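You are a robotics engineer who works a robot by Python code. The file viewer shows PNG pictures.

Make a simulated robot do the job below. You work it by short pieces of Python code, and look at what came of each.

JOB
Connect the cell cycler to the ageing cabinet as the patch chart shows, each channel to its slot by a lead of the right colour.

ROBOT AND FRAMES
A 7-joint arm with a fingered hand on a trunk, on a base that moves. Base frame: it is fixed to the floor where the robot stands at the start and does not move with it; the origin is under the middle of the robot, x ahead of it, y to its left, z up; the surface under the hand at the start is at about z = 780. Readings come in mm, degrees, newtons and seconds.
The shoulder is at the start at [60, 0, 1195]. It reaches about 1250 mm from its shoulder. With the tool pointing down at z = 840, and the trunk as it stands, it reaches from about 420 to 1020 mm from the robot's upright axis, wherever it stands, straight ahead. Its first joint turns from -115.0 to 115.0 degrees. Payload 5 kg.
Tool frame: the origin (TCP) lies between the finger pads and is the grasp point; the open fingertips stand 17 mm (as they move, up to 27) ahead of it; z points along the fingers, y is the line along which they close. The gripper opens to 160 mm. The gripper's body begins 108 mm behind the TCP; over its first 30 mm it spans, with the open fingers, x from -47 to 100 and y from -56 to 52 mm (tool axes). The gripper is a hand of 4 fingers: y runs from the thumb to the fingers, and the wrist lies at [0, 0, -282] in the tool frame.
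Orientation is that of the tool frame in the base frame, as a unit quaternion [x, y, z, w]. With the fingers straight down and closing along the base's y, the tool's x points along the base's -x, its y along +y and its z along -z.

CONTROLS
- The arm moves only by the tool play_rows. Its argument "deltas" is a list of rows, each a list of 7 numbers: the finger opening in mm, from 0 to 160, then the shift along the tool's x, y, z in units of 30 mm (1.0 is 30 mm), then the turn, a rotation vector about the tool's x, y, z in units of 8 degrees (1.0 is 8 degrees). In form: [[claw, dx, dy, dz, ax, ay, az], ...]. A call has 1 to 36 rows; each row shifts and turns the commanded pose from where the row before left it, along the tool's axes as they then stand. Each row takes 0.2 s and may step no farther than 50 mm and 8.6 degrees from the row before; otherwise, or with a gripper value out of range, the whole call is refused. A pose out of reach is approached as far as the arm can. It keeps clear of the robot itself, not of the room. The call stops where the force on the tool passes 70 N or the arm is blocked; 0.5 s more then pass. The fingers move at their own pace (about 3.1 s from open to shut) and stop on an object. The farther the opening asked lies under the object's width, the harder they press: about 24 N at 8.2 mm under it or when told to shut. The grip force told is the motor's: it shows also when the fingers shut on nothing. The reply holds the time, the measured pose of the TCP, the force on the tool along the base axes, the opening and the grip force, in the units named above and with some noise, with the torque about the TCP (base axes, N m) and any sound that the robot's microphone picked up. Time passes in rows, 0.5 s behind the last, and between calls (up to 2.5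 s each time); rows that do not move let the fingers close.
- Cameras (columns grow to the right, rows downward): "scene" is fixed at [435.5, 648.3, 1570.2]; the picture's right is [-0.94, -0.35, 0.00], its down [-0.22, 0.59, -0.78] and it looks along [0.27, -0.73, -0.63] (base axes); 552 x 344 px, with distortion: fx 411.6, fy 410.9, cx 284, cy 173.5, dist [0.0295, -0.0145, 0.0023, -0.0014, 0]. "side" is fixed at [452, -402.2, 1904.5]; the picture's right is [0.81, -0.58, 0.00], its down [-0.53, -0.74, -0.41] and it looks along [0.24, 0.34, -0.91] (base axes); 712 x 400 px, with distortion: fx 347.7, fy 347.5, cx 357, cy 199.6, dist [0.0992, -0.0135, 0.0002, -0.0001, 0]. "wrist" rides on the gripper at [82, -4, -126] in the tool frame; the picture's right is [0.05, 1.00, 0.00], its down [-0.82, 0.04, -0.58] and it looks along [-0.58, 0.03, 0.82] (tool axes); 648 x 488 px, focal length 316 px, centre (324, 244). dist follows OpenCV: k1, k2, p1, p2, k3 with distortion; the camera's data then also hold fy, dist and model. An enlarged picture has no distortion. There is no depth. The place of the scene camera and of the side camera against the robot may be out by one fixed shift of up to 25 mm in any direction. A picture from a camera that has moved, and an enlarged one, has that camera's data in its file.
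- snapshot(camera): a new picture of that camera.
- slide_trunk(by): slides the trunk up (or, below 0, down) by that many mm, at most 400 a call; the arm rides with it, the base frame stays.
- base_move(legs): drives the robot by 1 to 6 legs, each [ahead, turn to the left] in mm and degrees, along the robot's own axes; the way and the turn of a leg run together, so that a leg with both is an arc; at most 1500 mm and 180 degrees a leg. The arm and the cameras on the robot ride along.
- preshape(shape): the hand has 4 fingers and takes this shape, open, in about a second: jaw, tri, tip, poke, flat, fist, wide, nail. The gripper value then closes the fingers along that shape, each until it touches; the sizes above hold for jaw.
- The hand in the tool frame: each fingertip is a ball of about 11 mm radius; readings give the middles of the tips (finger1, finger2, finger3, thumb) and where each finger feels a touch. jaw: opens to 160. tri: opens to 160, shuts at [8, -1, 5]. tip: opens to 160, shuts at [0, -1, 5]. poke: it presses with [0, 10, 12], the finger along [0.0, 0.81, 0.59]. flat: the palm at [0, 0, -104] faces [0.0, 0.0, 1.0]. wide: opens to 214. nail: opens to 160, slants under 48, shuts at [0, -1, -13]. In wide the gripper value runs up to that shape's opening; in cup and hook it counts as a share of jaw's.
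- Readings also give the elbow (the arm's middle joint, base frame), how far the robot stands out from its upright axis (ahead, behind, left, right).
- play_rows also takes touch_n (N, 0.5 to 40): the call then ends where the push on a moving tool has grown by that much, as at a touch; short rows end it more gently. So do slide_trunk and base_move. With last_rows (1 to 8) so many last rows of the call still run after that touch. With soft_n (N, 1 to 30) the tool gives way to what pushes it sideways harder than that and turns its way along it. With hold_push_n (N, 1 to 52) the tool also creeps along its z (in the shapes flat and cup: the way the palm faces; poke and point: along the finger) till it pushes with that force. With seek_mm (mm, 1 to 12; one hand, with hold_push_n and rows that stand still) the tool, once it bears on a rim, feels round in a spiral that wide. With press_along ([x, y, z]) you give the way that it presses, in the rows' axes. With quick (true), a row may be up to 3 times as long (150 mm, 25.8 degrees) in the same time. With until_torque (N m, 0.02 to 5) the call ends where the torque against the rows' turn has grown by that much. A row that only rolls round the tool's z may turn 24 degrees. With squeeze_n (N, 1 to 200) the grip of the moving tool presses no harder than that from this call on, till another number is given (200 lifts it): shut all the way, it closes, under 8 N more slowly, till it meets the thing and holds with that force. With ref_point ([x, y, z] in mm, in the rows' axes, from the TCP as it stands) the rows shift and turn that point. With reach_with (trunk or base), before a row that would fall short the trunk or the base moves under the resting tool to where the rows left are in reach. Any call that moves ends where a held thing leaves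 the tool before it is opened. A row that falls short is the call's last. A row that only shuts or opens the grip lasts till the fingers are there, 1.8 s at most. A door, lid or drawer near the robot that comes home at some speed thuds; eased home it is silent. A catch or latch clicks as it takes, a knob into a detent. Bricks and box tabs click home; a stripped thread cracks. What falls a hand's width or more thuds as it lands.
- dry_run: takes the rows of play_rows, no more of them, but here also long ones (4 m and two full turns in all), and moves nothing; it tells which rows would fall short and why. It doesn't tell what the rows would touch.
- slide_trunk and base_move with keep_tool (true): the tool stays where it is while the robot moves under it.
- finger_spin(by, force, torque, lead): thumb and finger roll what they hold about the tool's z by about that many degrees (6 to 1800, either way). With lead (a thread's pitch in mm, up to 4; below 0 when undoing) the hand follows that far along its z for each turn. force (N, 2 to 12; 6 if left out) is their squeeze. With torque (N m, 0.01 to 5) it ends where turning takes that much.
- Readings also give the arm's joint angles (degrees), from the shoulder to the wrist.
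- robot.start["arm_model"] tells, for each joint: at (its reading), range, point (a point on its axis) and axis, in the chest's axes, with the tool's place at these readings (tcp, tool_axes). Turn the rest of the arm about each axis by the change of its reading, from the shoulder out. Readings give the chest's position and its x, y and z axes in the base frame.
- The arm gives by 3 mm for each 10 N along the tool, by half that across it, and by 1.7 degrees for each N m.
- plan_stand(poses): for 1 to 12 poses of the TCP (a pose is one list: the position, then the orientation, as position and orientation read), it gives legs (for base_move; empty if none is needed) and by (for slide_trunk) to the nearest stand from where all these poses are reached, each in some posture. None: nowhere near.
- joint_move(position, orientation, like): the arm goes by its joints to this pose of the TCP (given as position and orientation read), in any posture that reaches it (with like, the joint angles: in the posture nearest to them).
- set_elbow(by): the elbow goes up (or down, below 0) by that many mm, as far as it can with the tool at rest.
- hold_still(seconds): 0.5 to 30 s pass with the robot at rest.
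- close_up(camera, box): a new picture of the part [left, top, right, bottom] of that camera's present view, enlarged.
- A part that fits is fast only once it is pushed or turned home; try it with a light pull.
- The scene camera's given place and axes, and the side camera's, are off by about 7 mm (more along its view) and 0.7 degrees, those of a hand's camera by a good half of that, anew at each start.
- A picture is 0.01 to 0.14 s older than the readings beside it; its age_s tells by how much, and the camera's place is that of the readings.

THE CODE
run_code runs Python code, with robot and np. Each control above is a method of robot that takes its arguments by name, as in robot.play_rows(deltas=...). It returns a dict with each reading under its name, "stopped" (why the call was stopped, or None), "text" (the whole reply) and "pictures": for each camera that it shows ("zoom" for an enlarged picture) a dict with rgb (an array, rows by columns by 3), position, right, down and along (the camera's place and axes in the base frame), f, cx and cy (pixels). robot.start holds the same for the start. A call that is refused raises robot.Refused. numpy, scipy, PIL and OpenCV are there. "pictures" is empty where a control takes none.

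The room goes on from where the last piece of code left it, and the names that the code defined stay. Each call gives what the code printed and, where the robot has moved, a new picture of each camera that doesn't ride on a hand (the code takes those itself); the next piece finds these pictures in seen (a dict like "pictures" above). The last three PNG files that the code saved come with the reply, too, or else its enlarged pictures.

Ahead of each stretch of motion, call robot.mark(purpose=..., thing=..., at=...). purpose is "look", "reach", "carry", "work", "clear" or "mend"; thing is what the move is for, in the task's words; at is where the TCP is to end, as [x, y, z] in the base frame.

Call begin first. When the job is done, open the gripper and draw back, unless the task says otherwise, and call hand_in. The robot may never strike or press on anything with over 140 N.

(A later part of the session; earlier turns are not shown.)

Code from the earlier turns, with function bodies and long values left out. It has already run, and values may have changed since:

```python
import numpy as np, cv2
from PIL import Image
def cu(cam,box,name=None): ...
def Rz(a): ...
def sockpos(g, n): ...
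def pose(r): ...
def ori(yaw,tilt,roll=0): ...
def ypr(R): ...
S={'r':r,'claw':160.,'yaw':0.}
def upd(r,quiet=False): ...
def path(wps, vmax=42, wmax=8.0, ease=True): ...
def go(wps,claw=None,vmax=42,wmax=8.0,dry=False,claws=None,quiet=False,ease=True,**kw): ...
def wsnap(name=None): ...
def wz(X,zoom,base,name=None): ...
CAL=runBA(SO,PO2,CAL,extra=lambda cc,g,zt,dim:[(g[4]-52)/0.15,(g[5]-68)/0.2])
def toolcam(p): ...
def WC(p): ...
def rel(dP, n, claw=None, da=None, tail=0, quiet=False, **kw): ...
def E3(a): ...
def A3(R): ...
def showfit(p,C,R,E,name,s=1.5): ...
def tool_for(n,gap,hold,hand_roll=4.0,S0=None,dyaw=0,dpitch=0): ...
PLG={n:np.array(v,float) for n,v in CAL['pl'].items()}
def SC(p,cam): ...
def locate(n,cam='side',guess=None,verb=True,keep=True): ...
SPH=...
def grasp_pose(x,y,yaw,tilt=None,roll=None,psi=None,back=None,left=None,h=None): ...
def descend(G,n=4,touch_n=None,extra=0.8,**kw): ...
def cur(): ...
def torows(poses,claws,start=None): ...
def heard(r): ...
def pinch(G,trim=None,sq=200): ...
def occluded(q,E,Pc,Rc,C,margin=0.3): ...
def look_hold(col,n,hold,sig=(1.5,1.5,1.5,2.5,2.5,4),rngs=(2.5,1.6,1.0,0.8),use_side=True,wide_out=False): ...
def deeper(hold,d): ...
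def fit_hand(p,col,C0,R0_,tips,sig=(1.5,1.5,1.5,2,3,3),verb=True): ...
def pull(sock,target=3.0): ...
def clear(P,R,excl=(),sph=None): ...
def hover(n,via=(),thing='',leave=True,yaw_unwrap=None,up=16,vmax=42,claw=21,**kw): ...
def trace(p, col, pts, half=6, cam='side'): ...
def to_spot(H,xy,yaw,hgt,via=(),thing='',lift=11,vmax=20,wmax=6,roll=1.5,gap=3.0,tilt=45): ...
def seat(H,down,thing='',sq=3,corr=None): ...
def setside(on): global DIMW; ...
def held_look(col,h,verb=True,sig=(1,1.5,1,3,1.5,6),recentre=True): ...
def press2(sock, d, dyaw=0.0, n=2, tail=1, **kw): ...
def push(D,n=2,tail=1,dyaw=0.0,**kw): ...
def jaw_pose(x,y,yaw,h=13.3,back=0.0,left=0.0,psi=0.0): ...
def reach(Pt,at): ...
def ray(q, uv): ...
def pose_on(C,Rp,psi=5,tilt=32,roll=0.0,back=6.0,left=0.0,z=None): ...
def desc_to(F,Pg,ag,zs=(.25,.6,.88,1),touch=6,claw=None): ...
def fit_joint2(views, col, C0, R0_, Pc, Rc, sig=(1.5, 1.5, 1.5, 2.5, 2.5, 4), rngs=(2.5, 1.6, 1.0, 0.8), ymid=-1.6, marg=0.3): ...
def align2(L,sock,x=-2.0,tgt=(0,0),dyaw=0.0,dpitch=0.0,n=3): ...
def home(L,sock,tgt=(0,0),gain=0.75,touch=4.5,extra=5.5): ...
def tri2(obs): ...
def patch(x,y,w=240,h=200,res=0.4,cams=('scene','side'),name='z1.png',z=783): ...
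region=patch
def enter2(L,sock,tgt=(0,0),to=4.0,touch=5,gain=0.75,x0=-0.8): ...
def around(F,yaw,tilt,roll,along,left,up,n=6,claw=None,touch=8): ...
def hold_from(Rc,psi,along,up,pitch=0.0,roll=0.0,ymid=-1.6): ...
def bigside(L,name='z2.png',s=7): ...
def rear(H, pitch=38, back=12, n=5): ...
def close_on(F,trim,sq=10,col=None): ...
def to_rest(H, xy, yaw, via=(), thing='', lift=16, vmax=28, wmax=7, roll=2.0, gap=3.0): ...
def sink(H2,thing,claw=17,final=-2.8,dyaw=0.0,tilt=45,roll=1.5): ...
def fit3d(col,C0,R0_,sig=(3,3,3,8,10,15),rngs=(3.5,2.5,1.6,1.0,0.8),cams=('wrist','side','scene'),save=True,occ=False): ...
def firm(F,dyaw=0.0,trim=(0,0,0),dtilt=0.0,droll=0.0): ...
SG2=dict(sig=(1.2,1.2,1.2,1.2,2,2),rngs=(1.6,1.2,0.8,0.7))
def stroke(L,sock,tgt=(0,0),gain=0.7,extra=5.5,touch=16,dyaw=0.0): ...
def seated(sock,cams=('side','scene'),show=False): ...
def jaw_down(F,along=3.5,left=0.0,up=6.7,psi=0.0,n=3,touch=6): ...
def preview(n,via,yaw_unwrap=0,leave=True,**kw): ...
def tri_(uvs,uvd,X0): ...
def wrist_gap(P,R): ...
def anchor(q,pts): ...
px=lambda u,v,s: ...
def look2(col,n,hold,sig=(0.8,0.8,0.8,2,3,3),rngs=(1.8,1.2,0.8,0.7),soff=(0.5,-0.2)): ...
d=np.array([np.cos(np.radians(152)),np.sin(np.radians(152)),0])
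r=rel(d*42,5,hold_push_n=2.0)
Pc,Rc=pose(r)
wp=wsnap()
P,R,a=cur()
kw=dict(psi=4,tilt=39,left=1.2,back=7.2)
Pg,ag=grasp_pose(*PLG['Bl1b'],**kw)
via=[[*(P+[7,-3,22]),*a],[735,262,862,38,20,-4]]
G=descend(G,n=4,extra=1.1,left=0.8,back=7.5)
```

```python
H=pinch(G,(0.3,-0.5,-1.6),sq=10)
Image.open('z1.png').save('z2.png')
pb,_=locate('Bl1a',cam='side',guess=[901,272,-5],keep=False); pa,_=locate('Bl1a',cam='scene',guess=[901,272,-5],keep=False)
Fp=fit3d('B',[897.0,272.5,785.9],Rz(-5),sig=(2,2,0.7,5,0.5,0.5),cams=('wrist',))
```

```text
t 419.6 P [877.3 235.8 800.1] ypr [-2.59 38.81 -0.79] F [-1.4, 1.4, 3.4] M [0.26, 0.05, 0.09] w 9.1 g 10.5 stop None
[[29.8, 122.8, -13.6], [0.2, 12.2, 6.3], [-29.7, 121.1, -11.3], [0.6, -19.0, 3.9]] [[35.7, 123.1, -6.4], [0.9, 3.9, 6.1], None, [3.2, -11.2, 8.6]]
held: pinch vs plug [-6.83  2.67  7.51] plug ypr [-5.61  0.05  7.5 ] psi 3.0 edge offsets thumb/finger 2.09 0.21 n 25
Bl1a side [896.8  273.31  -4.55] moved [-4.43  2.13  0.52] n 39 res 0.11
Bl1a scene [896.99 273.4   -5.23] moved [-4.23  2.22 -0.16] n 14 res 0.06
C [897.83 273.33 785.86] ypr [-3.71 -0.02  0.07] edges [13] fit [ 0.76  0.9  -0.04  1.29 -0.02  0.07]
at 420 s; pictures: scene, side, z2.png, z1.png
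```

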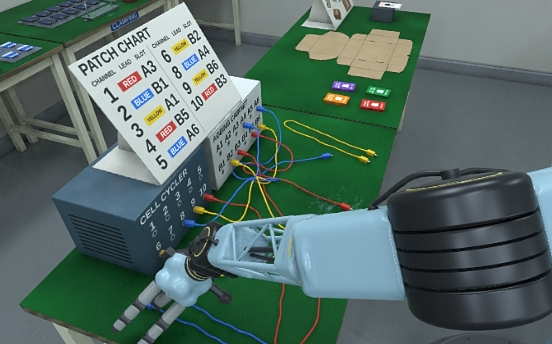

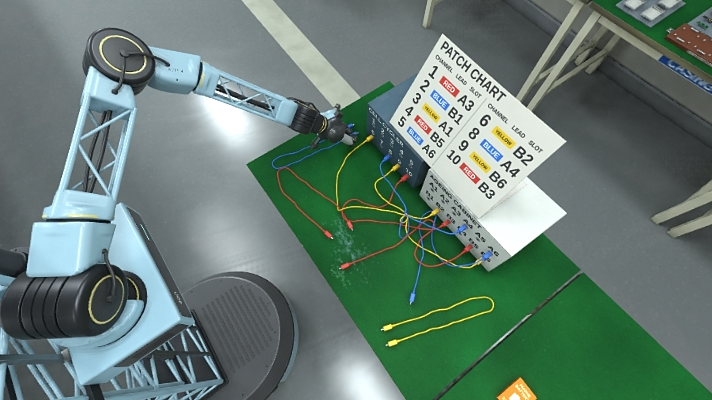

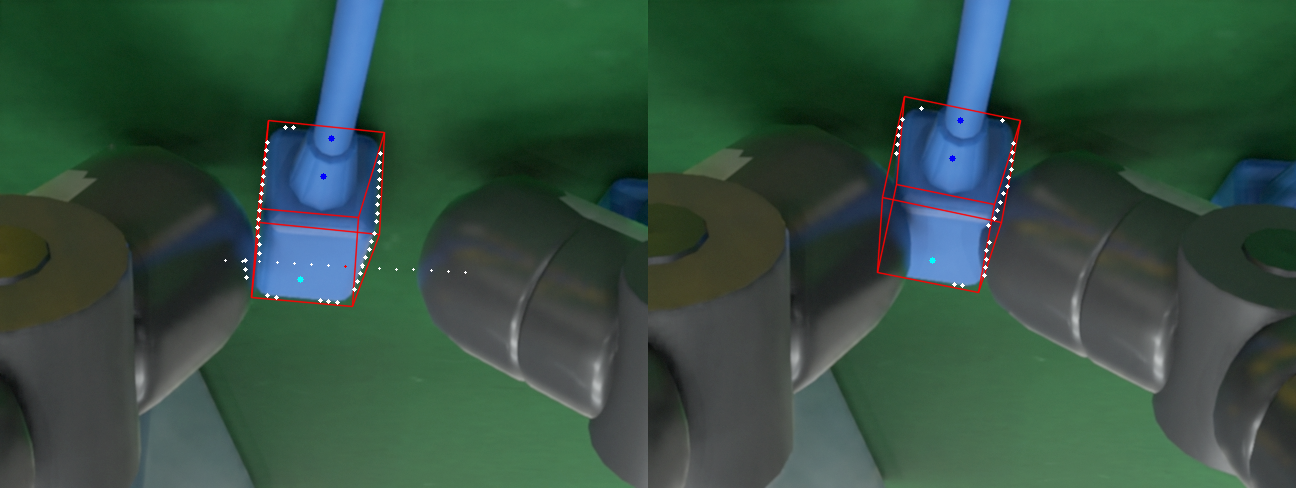

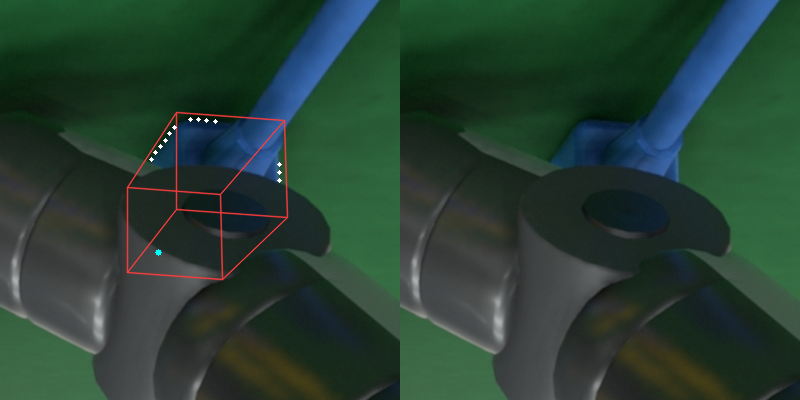

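```python
def centred(H,ymid=-2.5):
    Rc=H['Rc']; Rp=E3([A3(H['Rp'])[0],A3(H['Rp'])[1],ypr(Rc)[2]+1.5]); d=H['d']
    c=Rc@np.array([0,ymid,5.])-Rp@np.array([d[0],0,d[2]]); H=dict(H); H['hold']=(Rc.T@c,Rc.T@Rp); return H
def sink2(H2,thing,claw=17.5,final=-3.0,tilt=45,roll=2.3,back=1.0):
    hold=H2['hold0']; o=float(np.mean(H2['off'])); xy=H2['xy']
    def state():
        Pc,Rc=pose(S['r']); pt=Pc+Rc@(hold[0]+hold[1][:,0]*(-5.5)); return Pc,Rc,Pc+Rc@[0,-1.2,5],xy-pt[:2]
    Pc,Rc,pin,e=state(); z0=CAL['zt']+25.4+o; z1=CAL['zt']+25.4+final
    robot.mark(purpose='work',thing=thing,at=[float(x) for x in Pc+[e[0],e[1],z1-pin[2]]]); print('error',e,'height over rest',pin[2]-z0)
    lf=Rz(A3(Rc@hold[1])[0])[:2,1]
    if abs(e@lf)>1.2 or np.linalg.norm(e)>2.5:
        r=upd(robot.play_rows(deltas=torows([(Pc+[0.8*e[0],0.8*e[1],min(0,z0+0.8-pin[2])],Rc)],[0],(Pc,Rc)))); Pc,Rc,pin,e=state(); print('error',e,'height over rest',pin[2]-z0)
    e=e*0.6; a=ypr(Rc); mid=Rc@[0,-1.3,0]+Rz(a[0])[:,0]*(-back); da=np.array([0,tilt-a[1],roll-a[2]]); ps=[]
    for z,k in ((z0+0.2,0),(z0-0.8,0.15),((z0+z1)/2-0.6,.6),(z1,1)):
        R=ori(*(a+da*k)); ps.append((np.array([pin[0]+e[0],pin[1]+e[1],z])+k*mid*[1,1,0]-R@[0,-1.2,5],R))
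    r=upd(robot.play_rows(deltas=torows(ps,[0,claw,claw,claw],(Pc,Rc)))); S['claw']=claw; print(r['fingertips'],r.get('touch'))
    C=Pc+Rc@hold[0]+[e[0],e[1],0]; C[2]=CAL['zt']+18.3
    F=fit3d(H2['col'],C,E3([A3(Rc@hold[1])[0],0,0]),sig=(2,2,1.5,8,4,5),occ=False,cams=('wrist',))
    pin=F['Pc']+F['Rc']@[0,-1.2,5]; F['d']=F['Rp'].T@(pin-F['C']); F['psi']=(ypr(F['Rc'])[0]-A3(F['Rp'])[0]+180)%360-180
    print('pinch vs plug',F['d'],'psi',round(F['psi'],1)); return F
def hop(H,xy,yaw,via,th,lift=17,vmax=20,wmax=7,**kw):
    Hc=centred(H); H2=to_rest(Hc,xy,yaw,via,th,lift=lift,vmax=vmax,wmax=wmax)
    if not H2: return None,None
    H2['hold0']=Hc['hold']; Image.fromarray(np.hstack([H2['im'],H2['raw']])).save('z2.png')
    if abs(H2['d'][2]-7.6)<2.5 and abs(A3(H2['Rp'])[1])<6 and np.linalg.norm(H2['pt'][:2]-H2['xy'])<8 and S['r']['grip_width']>4: return H2,sink2(H2,th,**kw)
    return H2,None
th='blue lead, plug for slot B1'
H2,F=hop(H,[896.3,273.3],-1,(),th)
```

```text
t 421.3 P [891.6 276.2 812.6] ypr [ 1.82 39.19  2.03] F [0.2, 0.0, 1.9] M [-0.04, -0.02, 0.0] w 7.8 g 4.2 stop None
6 [891.77 275.12 813.91] [[29.9, 103.1, 0.4], [-1.1, 13.8, 6.0], [-30.1, 101.9, 1.5], [0.6, -19.0, 3.9]] [None, [1.6, 4.7, 6.7], None, [0.8, -8.2, 6.6]]
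held: pinch vs plug [-6.81  1.34  7.65] plug ypr [-0.98  0.15  3.57] psi 2.9 edge offsets thumb/finger 1.46 1.12 n 13
pinch point [895.72 274.49 799.3 ] error [-0.58  1.19]
error [ 0.1  -1.08] height over rest 0.8575647294337614
t 422.5 P [889.4 273.4 808.1] ypr [ 1.75 44.71  2.75] F [1.6, -0.4, 0.3] M [0.03, 0.03, 0.02] w 18.3 g 0.2 stop None
[[30.2, 105.7, -1.0], [0.7, 18.8, 6.6], [-29.9, 104.9, -0.8], [0.0, -22.8, 3.7]] None
C [902.52 271.29 799.28] ypr [-1.04 -0.91  0.51] edges [38] fit [ 0.81 -2.31 -0.16  0.18 -0.91  0.51]
pinch vs plug [-8.59  0.9   4.43] psi 2.8
at 422 s; pictures: scene, side, z2.png, z1.png
```

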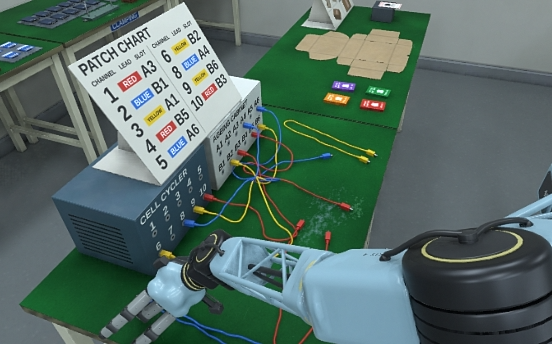

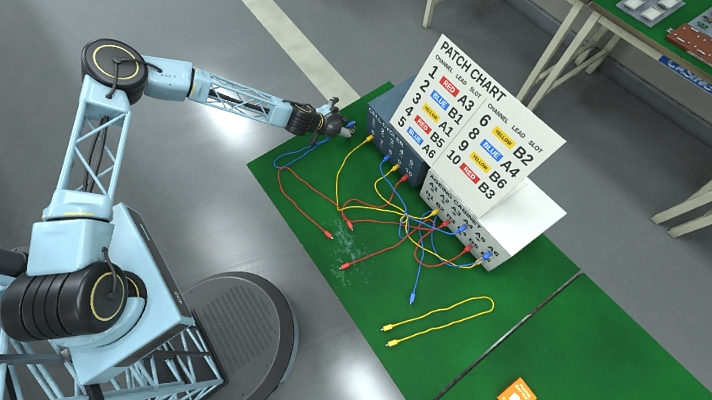

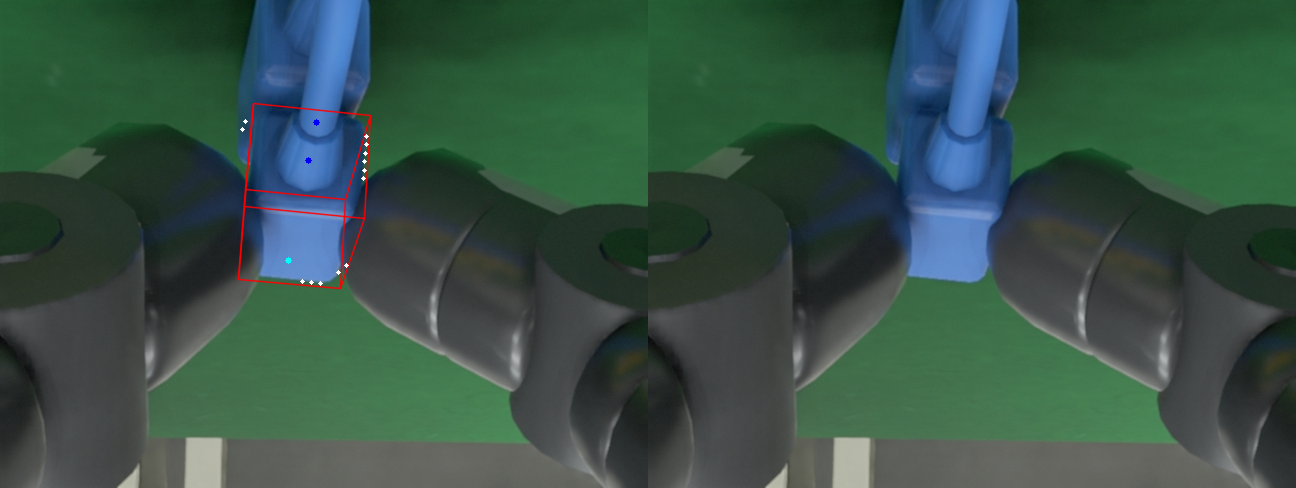

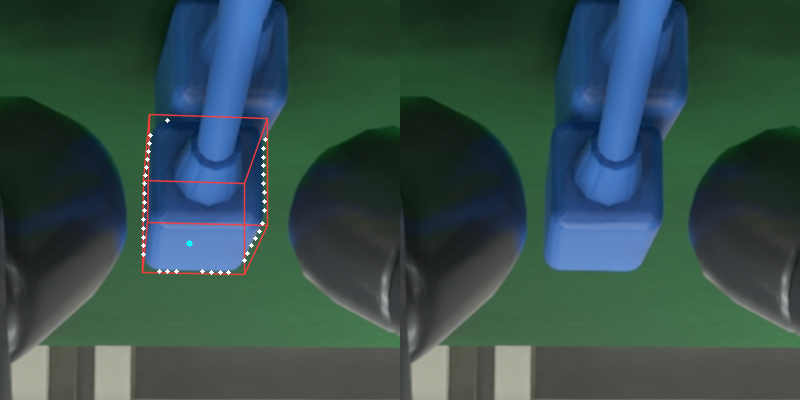

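```python
hold=firm(F,4.5,(1.0,0,-1.8))
p1=cu('scene',[190,140,300,208]); p2=cu('side',[375,175,465,226])
Image.fromarray(np.vstack([cv2.resize(p1['rgb'],(1380,860),interpolation=cv2.INTER_CUBIC),cv2.resize(p2['rgb'],(1380,775),interpolation=cv2.INTER_CUBIC)])).save('z1.png'); print(p1['rgb'].shape,p2['rgb'].shape)
```

```text
t 424.4 P [890.1 274.6 804.9] ypr [ 6.5  44.54  2.55] F [0.0, -0.6, 0.1] M [0.0, 0.02, 0.04] w 10.8 g 24.1 stop None
[[29.8, 111.3, -3.2], [-0.5, 14.2, 5.1], [-30.5, 110.2, -3.1], [0.0, -16.9, 3.0]] [None, [-0.6, 6.3, 5.7], None, [-0.1, -6.5, 4.0]]
(347, 552, 3) (398, 712, 3)
at 424 s; pictures: scene, side, z2.png, z1.png
```

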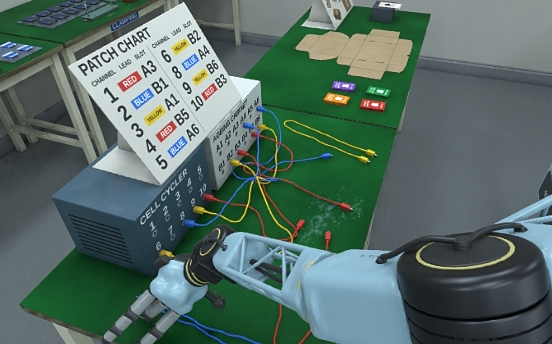

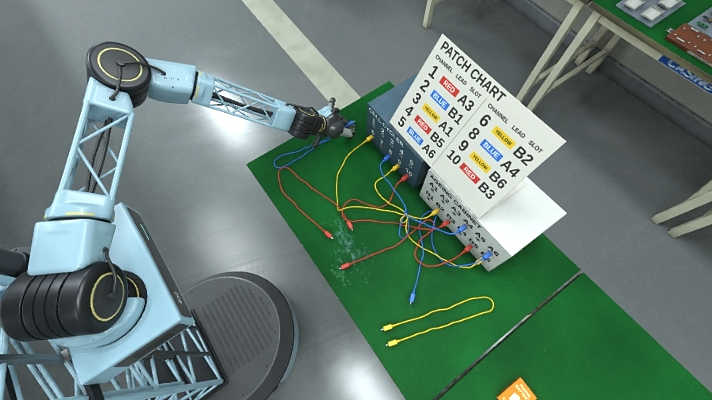

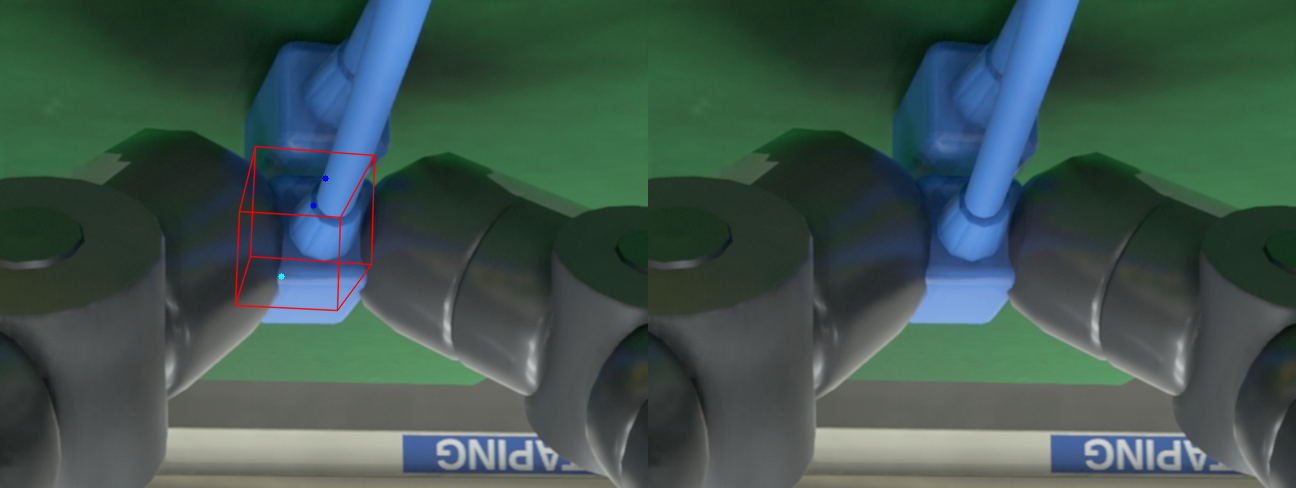

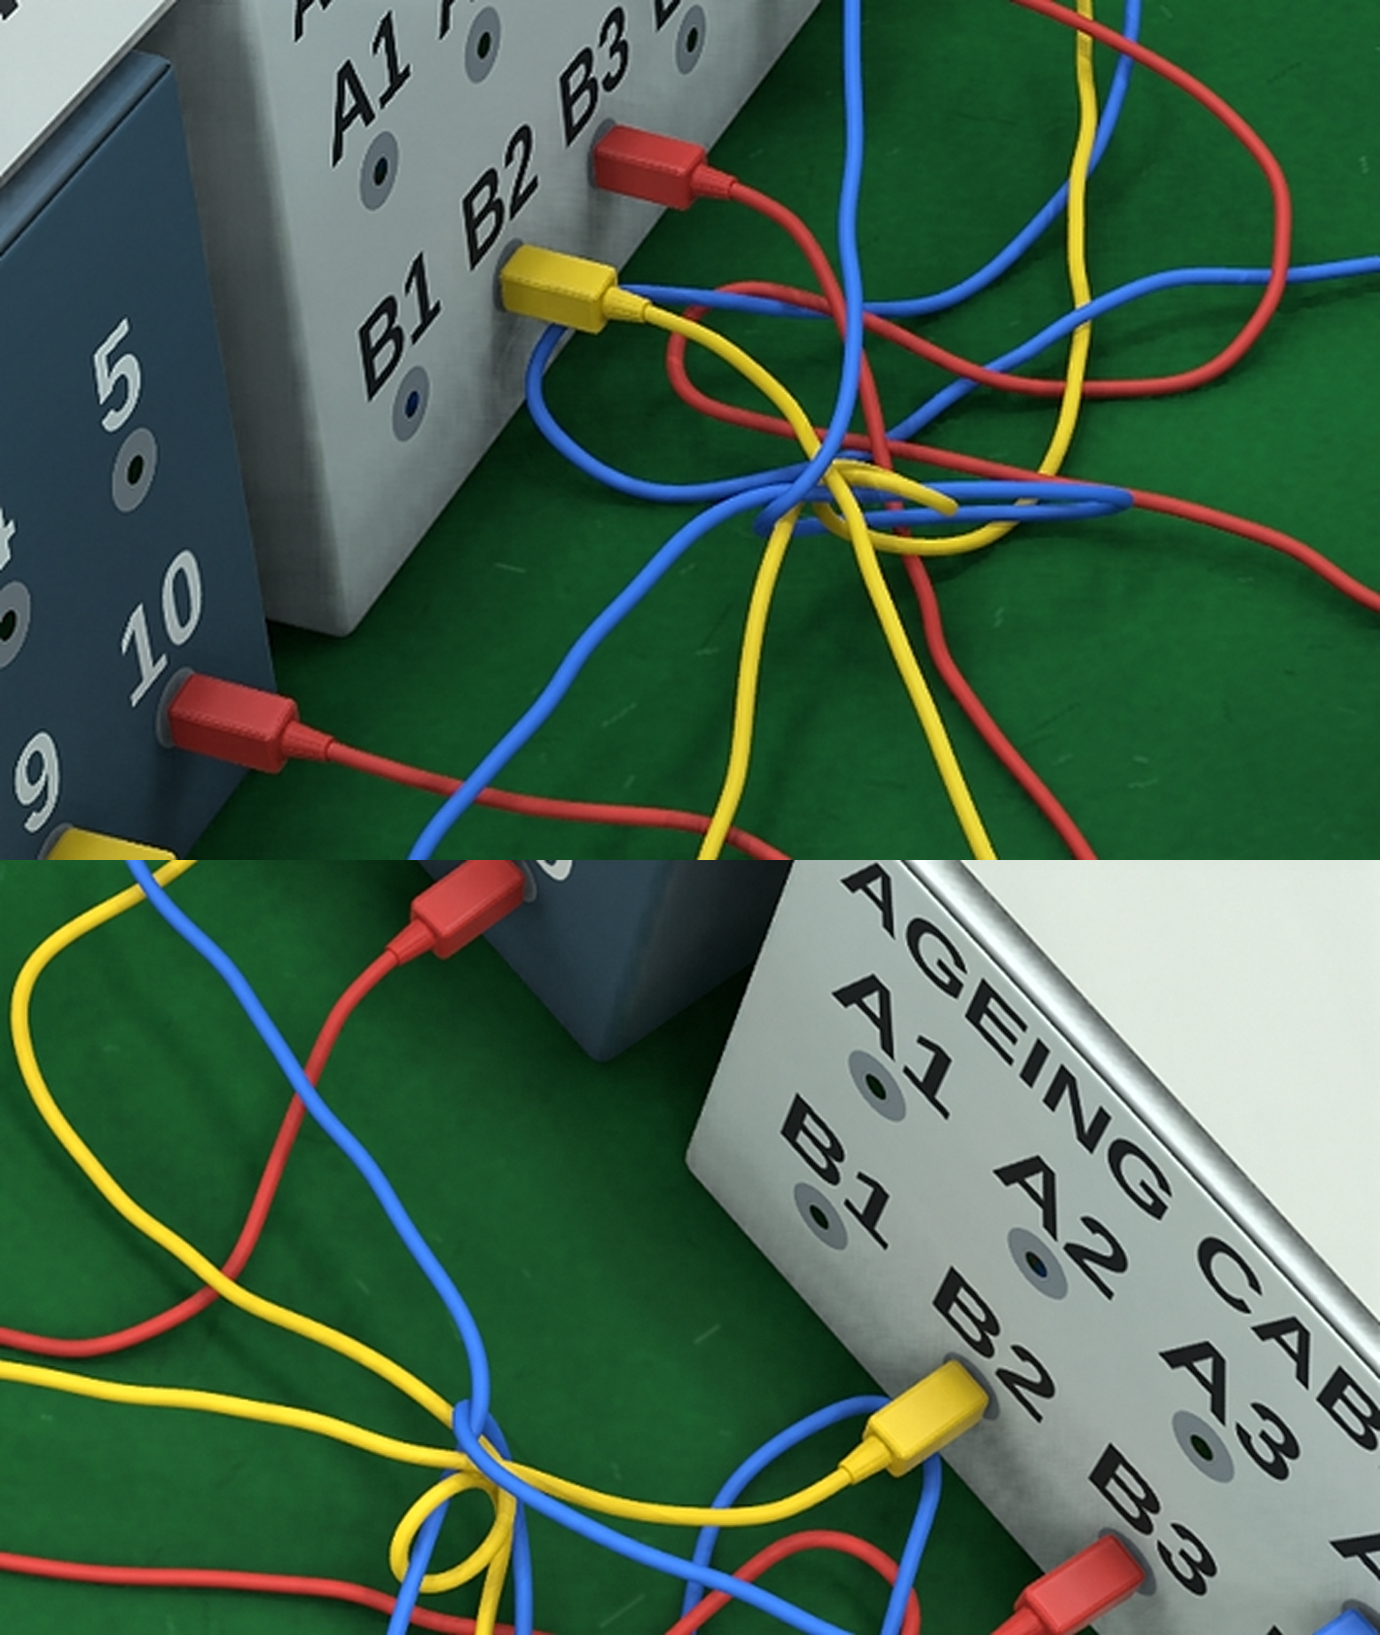

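```python
q1=SC(p1,'scene'); q2=SC(p2,'side')
s1=lambda u,v:(u/2.5,v/2.478); s2=lambda u,v:(u/1.938,(v-860)/1.947)
def curve3(A,B):
    # A: scene points, B: side polyline; nearest crossing of the rays
    B=np.array(B,float); t=np.linspace(0,len(B)-1,120); Bs=np.stack([np.interp(t,np.arange(len(B)),B[:,j]) for j in (0,1)],1); out=[]
    for a_ in A:
        c=[tri2([(q1,s1(*a_)),(q2,s2(*b_))]) for b_ in Bs]; k=int(np.argmin([x[1][0] for x in c])); out.append(c[k][0]); print(c[k][0].round(0),c[k][1])
    return np.array(out)
print('strand b'); SB=curve3([(420,850),(470,790),(555,695),(610,620),(700,528),(770,492)],[(135,860),(165,910),(225,965),(308,1092),(365,1165),(425,1265),(470,1335),(480,1420)])
print('strand a'); SA=curve3([(790,495),(830,455),(852,360),(850,200),(852,20)],[(462,1420),(480,1455),(540,1510),(620,1560),(720,1590),(845,1632)])
print('B2 cord'); SY=curve3([(660,318),(740,360),(795,415),(830,470)],[(845,1470),(790,1508),(720,1520),(620,1505),(520,1475),(440,1455)])
print('10 cord'); S10=curve3([(340,752),(420,778),(520,803),(620,815)],[(392,955),(345,1010),(310,1090),(275,1190),(245,1265)])
wp=wsnap(); Pc,Rc=toolcam(wp)
hold1=hold_from(Rc,5.5,-6.5,0.5,2.0,1.8,ymid=-1.6); a1=wz(Pc+Rc@[0,0,8],4,wp); Image.fromarray(showfit(a1,Pc+Rc@hold1[0],Rc@hold1[1],[],None,s=1.5)).save('z1.png')
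def cord_clear(P,R,cords,sph):
    X=P+sph[:,:3]@R.T; out=[]
    for nm,c in cords.items():
        t=np.linspace(0,len(c)-1,60); cc=np.stack([np.interp(t,np.arange(len(c)),c[:,j]) for j in range(3)],1)
        d=np.linalg.norm(X[:,None]-cc[None],axis=2).min(1)-sph[:,3]-2.2; out.append((nm,round(float(d.min()),1),int(d.argmin())))
    return out
SPC=SPH.copy(); SPC[0]=[0,-17,3,13]; SPC[1]=[0,-37,-22,16]; SPC[2]=[0,-64,-58,20]; SPC[3]=[0,13,6,11]; SPC[4]=[0,32,-16,14]; SPC[5]=[0,58,-50,17]
SPC[6]=[30,95,4,11]; SPC[7]=[-30,95,4,11]; SPC[8]=[37,101,14,2]; SPC[9]=[-37,101,14,2]; SPC[10]=[30,90,-24,14]; SPC[11]=[-30,90,-24,14]; SPC[12]=[30,78,-60,17]; SPC[13]=[-30,78,-60,17]
CO={'b':SB,'a':SA,'B2':SY,'10':S10}
for ro in (1,4,7,10):
    for gap in (7,-10):
        Pt,Rt=tool_for('B1',gap,hold1,hand_roll=ro); print(ro,gap,Pt.round(0),ypr(Rt).round(1),cord_clear(Pt,Rt,CO,SPC),clear(Pt,Rt,['Bl1b'],SPC))
```

```text
strand b
[852. -11. 834.] [0.0, 0.0]
[856. -39. 825.] [0.0, 0.0]
[854. -75. 822.] [0.02, 0.02]
[849. -95. 829.] [0.01, 0.01]
[ 844. -130.  828.] [0.01, 0.01]
[ 834. -146.  830.] [0.18, 0.18]
strand a
[ 848. -183.  796.] [0.02, 0.02]
[ 825. -157.  835.] [0.7, 0.7]
[ 817. -156.  865.] [0.02, 0.02]
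[ 848. -225.  853.] [0.02, 0.02]
[ 848. -244.  890.] [5.18, 5.18]
B2 cord
[ 890. -204.  821.] [0.03, 0.03]
[ 866. -198.  820.] [0.07, 0.07]
[ 842. -177.  826.] [0.03, 0.03]
[ 824. -156.  831.] [0.04, 0.04]
10 cord
[890. -44. 820.] [0.1, 0.1]
[874. -48. 814.] [0.13, 0.13]
[856. -58. 804.] [0.19, 0.19]
[838. -70. 796.] [0.11, 0.11]
1 7 [ 889. -153.  827.] [ 6.  46.5  1. ] [('b', -4.0, 10), ('a', -11.0, 2), ('B2', 4.5, 1), ('10', -8.9, 6)] [(8.4, 'B2', 1), (8.5, '10', 7), (12.0, 'cycler', 9)]
1 -10 [ 906. -153.  827.] [ 6.  46.5  1. ] [('b', -11.4, 10), ('a', 2.8, 2), ('B2', 6.1, 1), ('10', 1.7, 6)] [(-2.6, 'cycler', 7), (0.6, 'B2', 1), (2.7, 'B2', 1)]
4 7 [ 889. -153.  827.] [ 6.  46.8  4. ] [('b', -2.9, 10), ('a', -13.7, 2), ('B2', 2.3, 1), ('10', -9.1, 6)] [(6.8, 'B2', 1), (12.0, 'cycler', 9), (12.4, 'B2', 1)]
4 -10 [ 906. -153.  827.] [ 6.  46.8  4. ] [('b', -9.2, 10), ('a', 1.7, 2), ('B2', 4.0, 1), ('10', -1.0, 6)] [(-2.6, 'cycler', 7), (-1.2, 'B2', 1), (0.6, 'B2', 1)]
7 7 [ 889. -153.  827.] [ 6.  47.1  7. ] [('b', -1.7, 6), ('a', -15.6, 2), ('B2', 0.1, 1), ('10', -5.8, 6)] [(5.4, 'B2', 1), (11.5, 'B2', 1), (12.0, 'cycler', 9)]
7 -10 [ 906. -153.  827.] [ 6.  47.1  7. ] [('b', -5.4, 10), ('a', 1.1, 2), ('B2', 1.9, 1), ('10', -2.5, 6)] [(-2.9, 'B2', 1), (-2.6, 'cycler', 7), (-1.5, 'B2', 1)]
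10 7 [ 889. -153.  827.] [ 6.  47.4 10. ] [('b', -5.2, 6), ('a', -15.9, 2), ('B2', -2.1, 1), ('10', -1.7, 6)] [(4.0, 'B2', 1), (10.9, 'B2', 1), (12.0, 'cycler', 9)]
10 -10 [ 906. -153.  827.] [ 6.  47.4 10. ] [('b', -1.2, 10), ('a', 1.0, 2), ('B2', -0.1, 1), ('10', -2.2, 6)] [(-4.3, 'B2', 1), (-3.6, 'B2', 1), (-2.7, 'cycler', 7)]
at 424 s; pictures: z1.png
```

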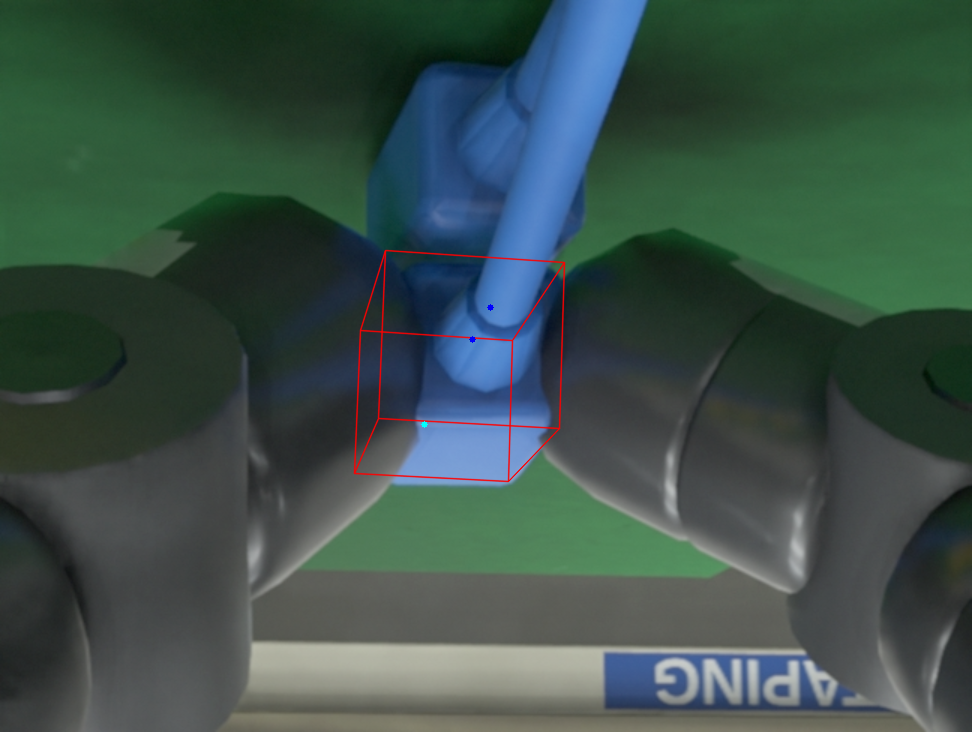

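```python
hold1=hold_from(Rc,5.5,-6.8,0.8,-2.0,1.8,ymid=-1.4)
SA=np.array([[834,-146,830],[828,-165,836],[838,-195,843],[848,-225,853],[862,-265,868],[880,-298,884]],float); CO['a']=SA
SPC[2]=[0,-62,-58,17]
for ro in (4,7,10):
  for dy in (-5,-2.5,0,2):
    for dp in (0,3):
        out=[]
        for gap in (3,-10):
            Pt,Rt=tool_for('B1',gap,hold1,hand_roll=ro,dyaw=dy,dpitch=dp); out.append([x[1] for x in cord_clear(Pt,Rt,CO,SPC)]+[clear(Pt,Rt,['Bl1b'],SPC)[0][:2]])
        print(ro,dy,dp,ypr(Rt).round(0),out)
```

```text
4 -5 0 [ 1. 43.  4.] [[-8.2, -2.1, 5.7, -8.5, (-2.0, 'cycler')], [-1.7, 6.2, 7.2, -2.5, (-11.0, 'cycler')]]
4 -5 3 [ 1. 40.  4.] [[-4.5, 1.9, 7.9, -8.8, (-2.0, 'cycler')], [1.0, 9.8, 9.3, -4.1, (-11.0, 'cycler')]]
4 -2.5 0 [ 3. 43.  4.] [[-6.9, -2.1, 4.8, -8.6, (2.1, 'cycler')], [-4.5, 7.0, 6.2, -2.2, (-8.4, 'cycler')]]
4 -2.5 3 [ 3. 40.  4.] [[-3.6, 1.9, 7.2, -7.6, (0.7, 'cycler')], [-1.3, 10.6, 8.5, -3.3, (-9.9, 'cycler')]]
4 0 0 [ 6. 43.  4.] [[-4.5, -1.7, 4.1, -7.4, (4.8, 'B2')], [-6.6, 8.1, 5.5, -2.0, (-4.2, 'cycler')]]
4 0 3 [ 6. 40.  4.] [[-1.9, 2.2, 6.5, -5.7, (5.2, 'cycler')], [-3.0, 11.6, 7.9, -2.4, (-5.7, 'cycler')]]
4 2 0 [ 8. 43.  4.] [[-2.3, -1.1, 3.5, -6.0, (3.4, 'B2')], [-7.4, 9.2, 5.1, -1.8, (-2.0, 'cycler')]]
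4 2 3 [ 8. 40.  4.] [[-2.1, 2.7, 6.0, -4.0, (5.0, 'B2')], [-3.7, 12.5, 7.6, -1.7, (-2.3, 'cycler')]]
7 -5 0 [ 1. 43.  7.] [[-3.7, -5.9, 3.5, -8.2, (-2.0, 'cycler')], [1.2, 3.6, 5.1, -5.0, (-11.0, 'cycler')]]
7 -5 3 [ 0. 40.  7.] [[0.0, -1.9, 5.7, -6.4, (-2.0, 'cycler')], [4.5, 6.9, 7.2, -5.3, (-11.0, 'cycler')]]
7 -2.5 0 [ 3. 43.  7.] [[-2.7, -5.5, 2.6, -6.5, (2.1, 'cycler')], [-1.0, 4.7, 4.1, -3.9, (-8.3, 'cycler')]]
7 -2.5 3 [ 3. 40.  7.] [[0.7, -1.6, 4.9, -4.4, (0.5, 'cycler')], [2.6, 7.9, 6.3, -3.7, (-10.1, 'cycler')]]
7 0 0 [ 6. 43.  7.] [[-1.2, -4.8, 1.8, -4.5, (3.0, 'B2')], [-2.4, 6.1, 3.3, -2.4, (-4.2, 'cycler')]]
7 0 3 [ 5. 40.  7.] [[-3.0, -1.1, 4.2, -2.2, (4.3, 'B2')], [1.3, 9.2, 5.7, -1.8, (-6.0, 'cycler')]]
7 2 0 [ 8. 43.  7.] [[-3.6, -3.8, 1.3, -2.8, (1.5, 'B2')], [-3.0, 7.5, 3.0, -1.5, (-3.8, 'B2')]]
7 2 3 [ 7. 40.  7.] [[-5.7, -0.3, 3.7, -2.3, (3.0, 'B2')], [0.9, 10.4, 5.5, -0.4, (-2.7, 'cycler')]]
10 -5 0 [ 1. 43. 10.] [[0.9, -9.3, 1.3, -4.9, (-2.0, 'cycler')], [4.7, 1.6, 3.0, -5.0, (-11.0, 'cycler')]]
10 -5 3 [ 0. 40. 10.] [[4.3, -5.6, 3.5, -2.6, (-2.0, 'cycler')], [8.3, 4.3, 5.0, -3.8, (-11.0, 'cycler')]]
10 -2.5 0 [ 3. 43. 10.] [[0.5, -8.4, 0.4, -2.8, (2.2, 'cycler')], [2.9, 3.1, 2.0, -3.2, (-8.3, 'cycler')]]
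10 -2.5 3 [ 3. 40. 10.] [[0.2, -5.0, 2.7, -1.4, (0.2, 'cycler')], [6.8, 5.7, 4.1, -1.8, (-10.3, 'cycler')]]
10 0 0 [ 6. 43. 10.] [[-3.5, -7.0, -0.4, -1.7, (1.2, 'B2')], [1.9, 4.8, 1.2, -1.1, (-4.2, 'B2')]]
10 0 3 [ 5. 40. 10.] [[-3.8, -3.9, 2.0, -0.3, (2.5, 'B2')], [5.8, 7.3, 3.5, -0.4, (-6.2, 'cycler')]]
10 2 0 [ 8. 43. 10.] [[-6.5, -5.6, -0.9, -1.1, (-0.3, 'B2')], [1.6, 6.4, 0.9, 0.5, (-5.7, 'B2')]]
10 2 3 [ 7. 40. 10.] [[-6.9, -2.8, 1.5, 1.1, (1.1, 'B2')], [5.4, 8.7, 3.3, -0.4, (-4.1, 'B2')]]
at 424 s; pictures: none, as the robot has not moved
```

```python
Pt,Rt=tool_for('B1',4,hold1,hand_roll=6,dyaw=1.0,dpitch=1.5); at=ypr(Rt); print(Pt,at); P,R,a=cur()
Ph=Pt+[-5,0,34]
w=[[*(P+[-2,0,22]),*a],[858,190,895,7,44,3],[850,20,925,7,43,4],[872,-125,900,6.5,42,5.5],[*Ph,*at]]
print(go(w,dry=True,vmax=36)); ps_=path(w,36); print(min(clear(p_,R_,['Bl1b'],SPC)[0] for p_,R_ in ps_[3:]),min(min(x[1] for x in cord_clear(p_,R_,CO,SPC)) for p_,R_ in ps_))
robot.mark(purpose='carry',thing='blue lead, plug to slot B1',at=[float(x) for x in Pt])
r=go(w,vmax=36,squeeze_n=200); print(r.get('touch'))
L=look_hold('B','B1',hold1,sig=(2,2,2,3,3,4),wide_out=True)
```

```text
[ 892.34 -153.86  828.44] [ 6.65 41.44  6.  ]
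('every row is in reach\nfingertips at the last pose, as now bent (base frame): [[850.0, -47.0, 856.0], [889.0, -141.0, 860.0], [895.0, -47.0, 895.0], [891.0, -171.0, 858.0]]', 17)
(13.6, 'cycler', 9) 10.4
t 428.3 P [ 886.7 -153.7  863.6] ypr [ 6.77 41.85  6.14] F [-0.4, 1.0, 0.3] M [0.03, 0.01, -0.05] w 10.7 g 24.4 stop None
[None, [-0.3, 7.3, 5.5], None, [0.6, -6.3, 3.8]]
sockets ['A1'] ['A1', 'A2', 'A3', 'B1'] edges [11, 23] fit [0.22 0.18 0.32 3.   1.48 0.07]
plug ypr [4.49 2.2  5.14] hand [ 6.69 41.98  6.14] pinch vs plug [-7.   -0.41  0.29] TIP-SOCKET [-11.01   1.19  34.43] sd 0.35 0.19
at 428 s; pictures: scene, side, z1.png, z2.png
```

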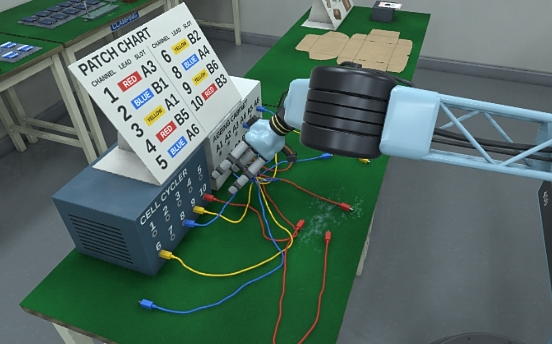

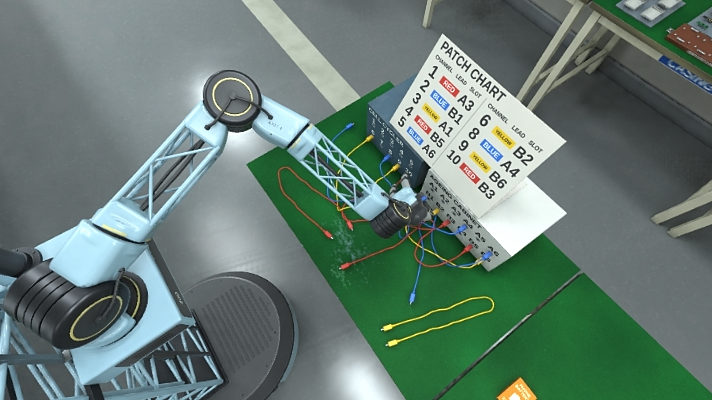

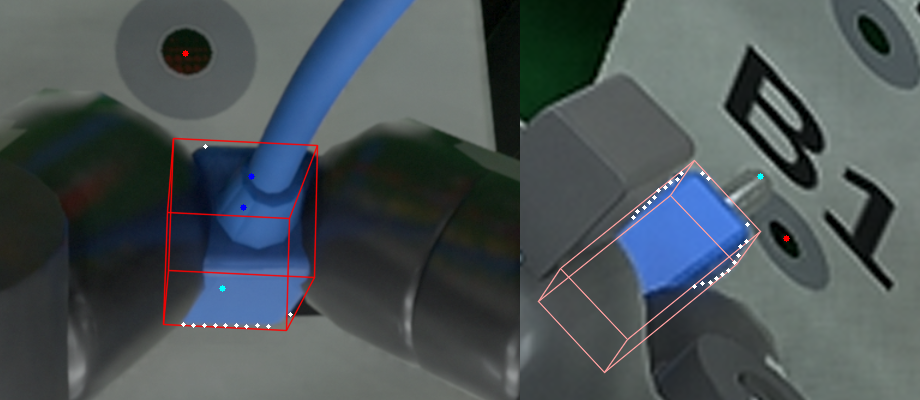

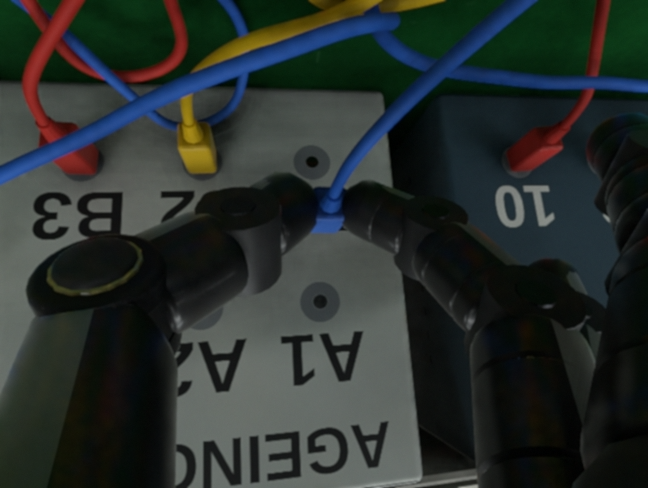

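```python
S0=sockpos(CAL['g'],'B1'); Pc,Rc,tip=L['Pc'],L['Rc'],L['tip']; a=ypr(Rc); tt=Rc.T@(tip-Pc); ps=[]
tgt=S0+[-4.2,0.35,0.5]; D=tgt-tip
for kx,kz in ((.3,.08),(.7,.25),(.92,.5),(1,.72),(1,.9),(1,1)):
    R_=ori(a[0]-0.7*kx,a[1]+1.5*kx,a[2]); ps.append((tip+D*[kx,kx,kz]-R_@tt,R_))
r=upd(robot.play_rows(deltas=torows(ps,[0]*len(ps),(Pc,Rc)),touch_n=5)); print(r.get('touch'))
L=look_hold('B','B1',L['hold'],**SG2); bigside(L)
```

```text
t 430.3 P [ 892.7 -157.2  828.5] ypr [ 6.02 43.26  6.14] F [1.4, 0.5, 0.5] M [0.01, 0.01, -0.01] w 10.7 g 23.8 stop None
[None, [0.3, 6.7, 4.9], None, [0.7, -5.8, 4.1]]
sockets ['A1', 'A2'] ['A1', 'A2', 'A3', 'B1'] edges [9, 24] fit [-0.34 -0.09 -0.    0.45  0.56 -0.  ]
plug ypr [4.21 1.38 5.2 ] hand [ 6.06 43.33  6.15] pinch vs plug [-6.67 -0.27  0.23] TIP-SOCKET [-2.96 -1.1   0.34] sd 0.29 0.20
at 430 s; pictures: scene, side, z1.png, z2.png
```

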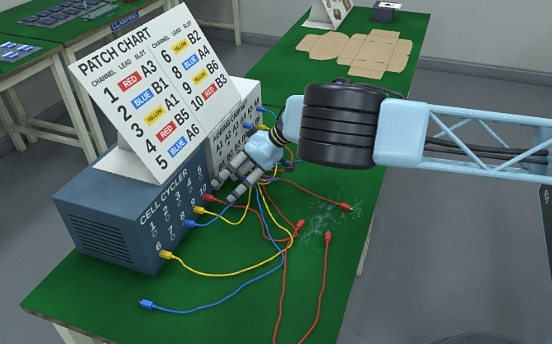

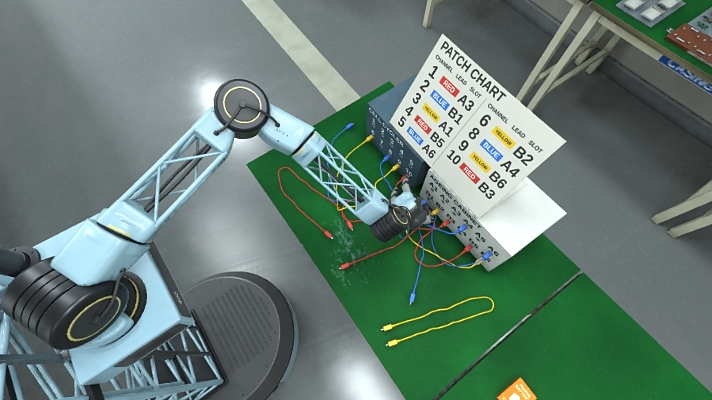

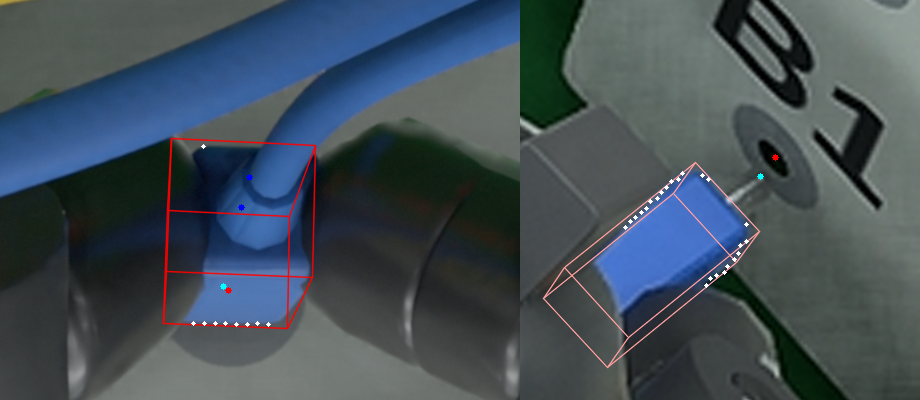

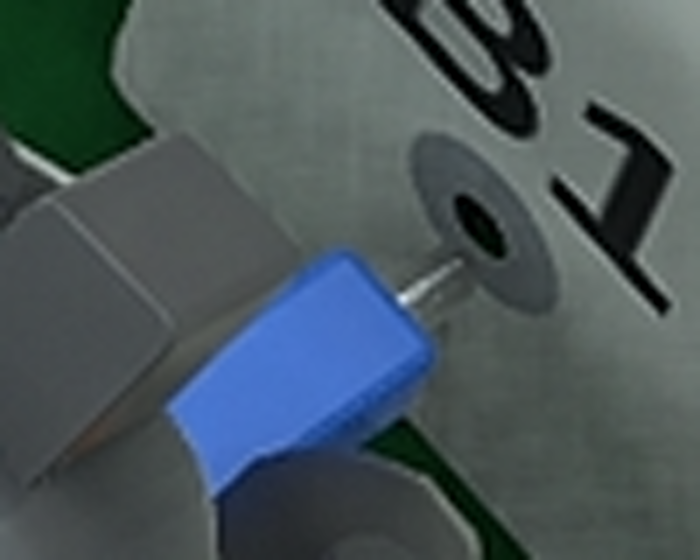

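```python
robot.mark(purpose='work',thing='blue plug into slot B1',at=[float(x) for x in L['Pc']+[13,1,0]])
r=stroke(L,'B1',tgt=(0.2,0.3),gain=0.85,dyaw=0.8)
if heard(r): print('pull',pull('B1',4.0))
L2=look_hold('B','B1',L['hold'],**SG2); bigside(L2)
```

```text
t 432.7 P [ 906.4 -154.8  828.4] ypr [ 6.99 43.1   6.13] F [-13.2, 1.2, 0.7] M [0.0, 0.09, 0.09] w 10.7 g 24.1 stop None
['heard: snap'] [None, [-0.3, 6.8, 5.0], [-37.2, 92.3, 10.5], [0.3, -5.8, 4.2]]
t 433.8 P [ 904.8 -155.2  826.7] ypr [ 6.75 43.45  6.09] F [6.7, -0.7, -0.3] M [0.01, -0.03, -0.05] w 10.1 g 24.2 stop None
[] [6.27, -0.53, 0.16] [None, [-0.2, 7.1, 4.7], None, [-0.2, -5.7, 4.2]]
pull 6.27
sockets ['A1'] ['A1', 'A2', 'A3'] edges [10, 20] fit [ 0.45  0.28  0.05  0.4  -1.02 -0.42]
plug ypr [5.08 0.08 4.78] hand [ 6.65 43.57  6.13] pinch vs plug [-7.12 -0.5   0.3 ] TIP-SOCKET [9.24 1.1  0.32] sd 0.30 0.18
at 434 s; pictures: scene, side, z1.png, z2.png
```

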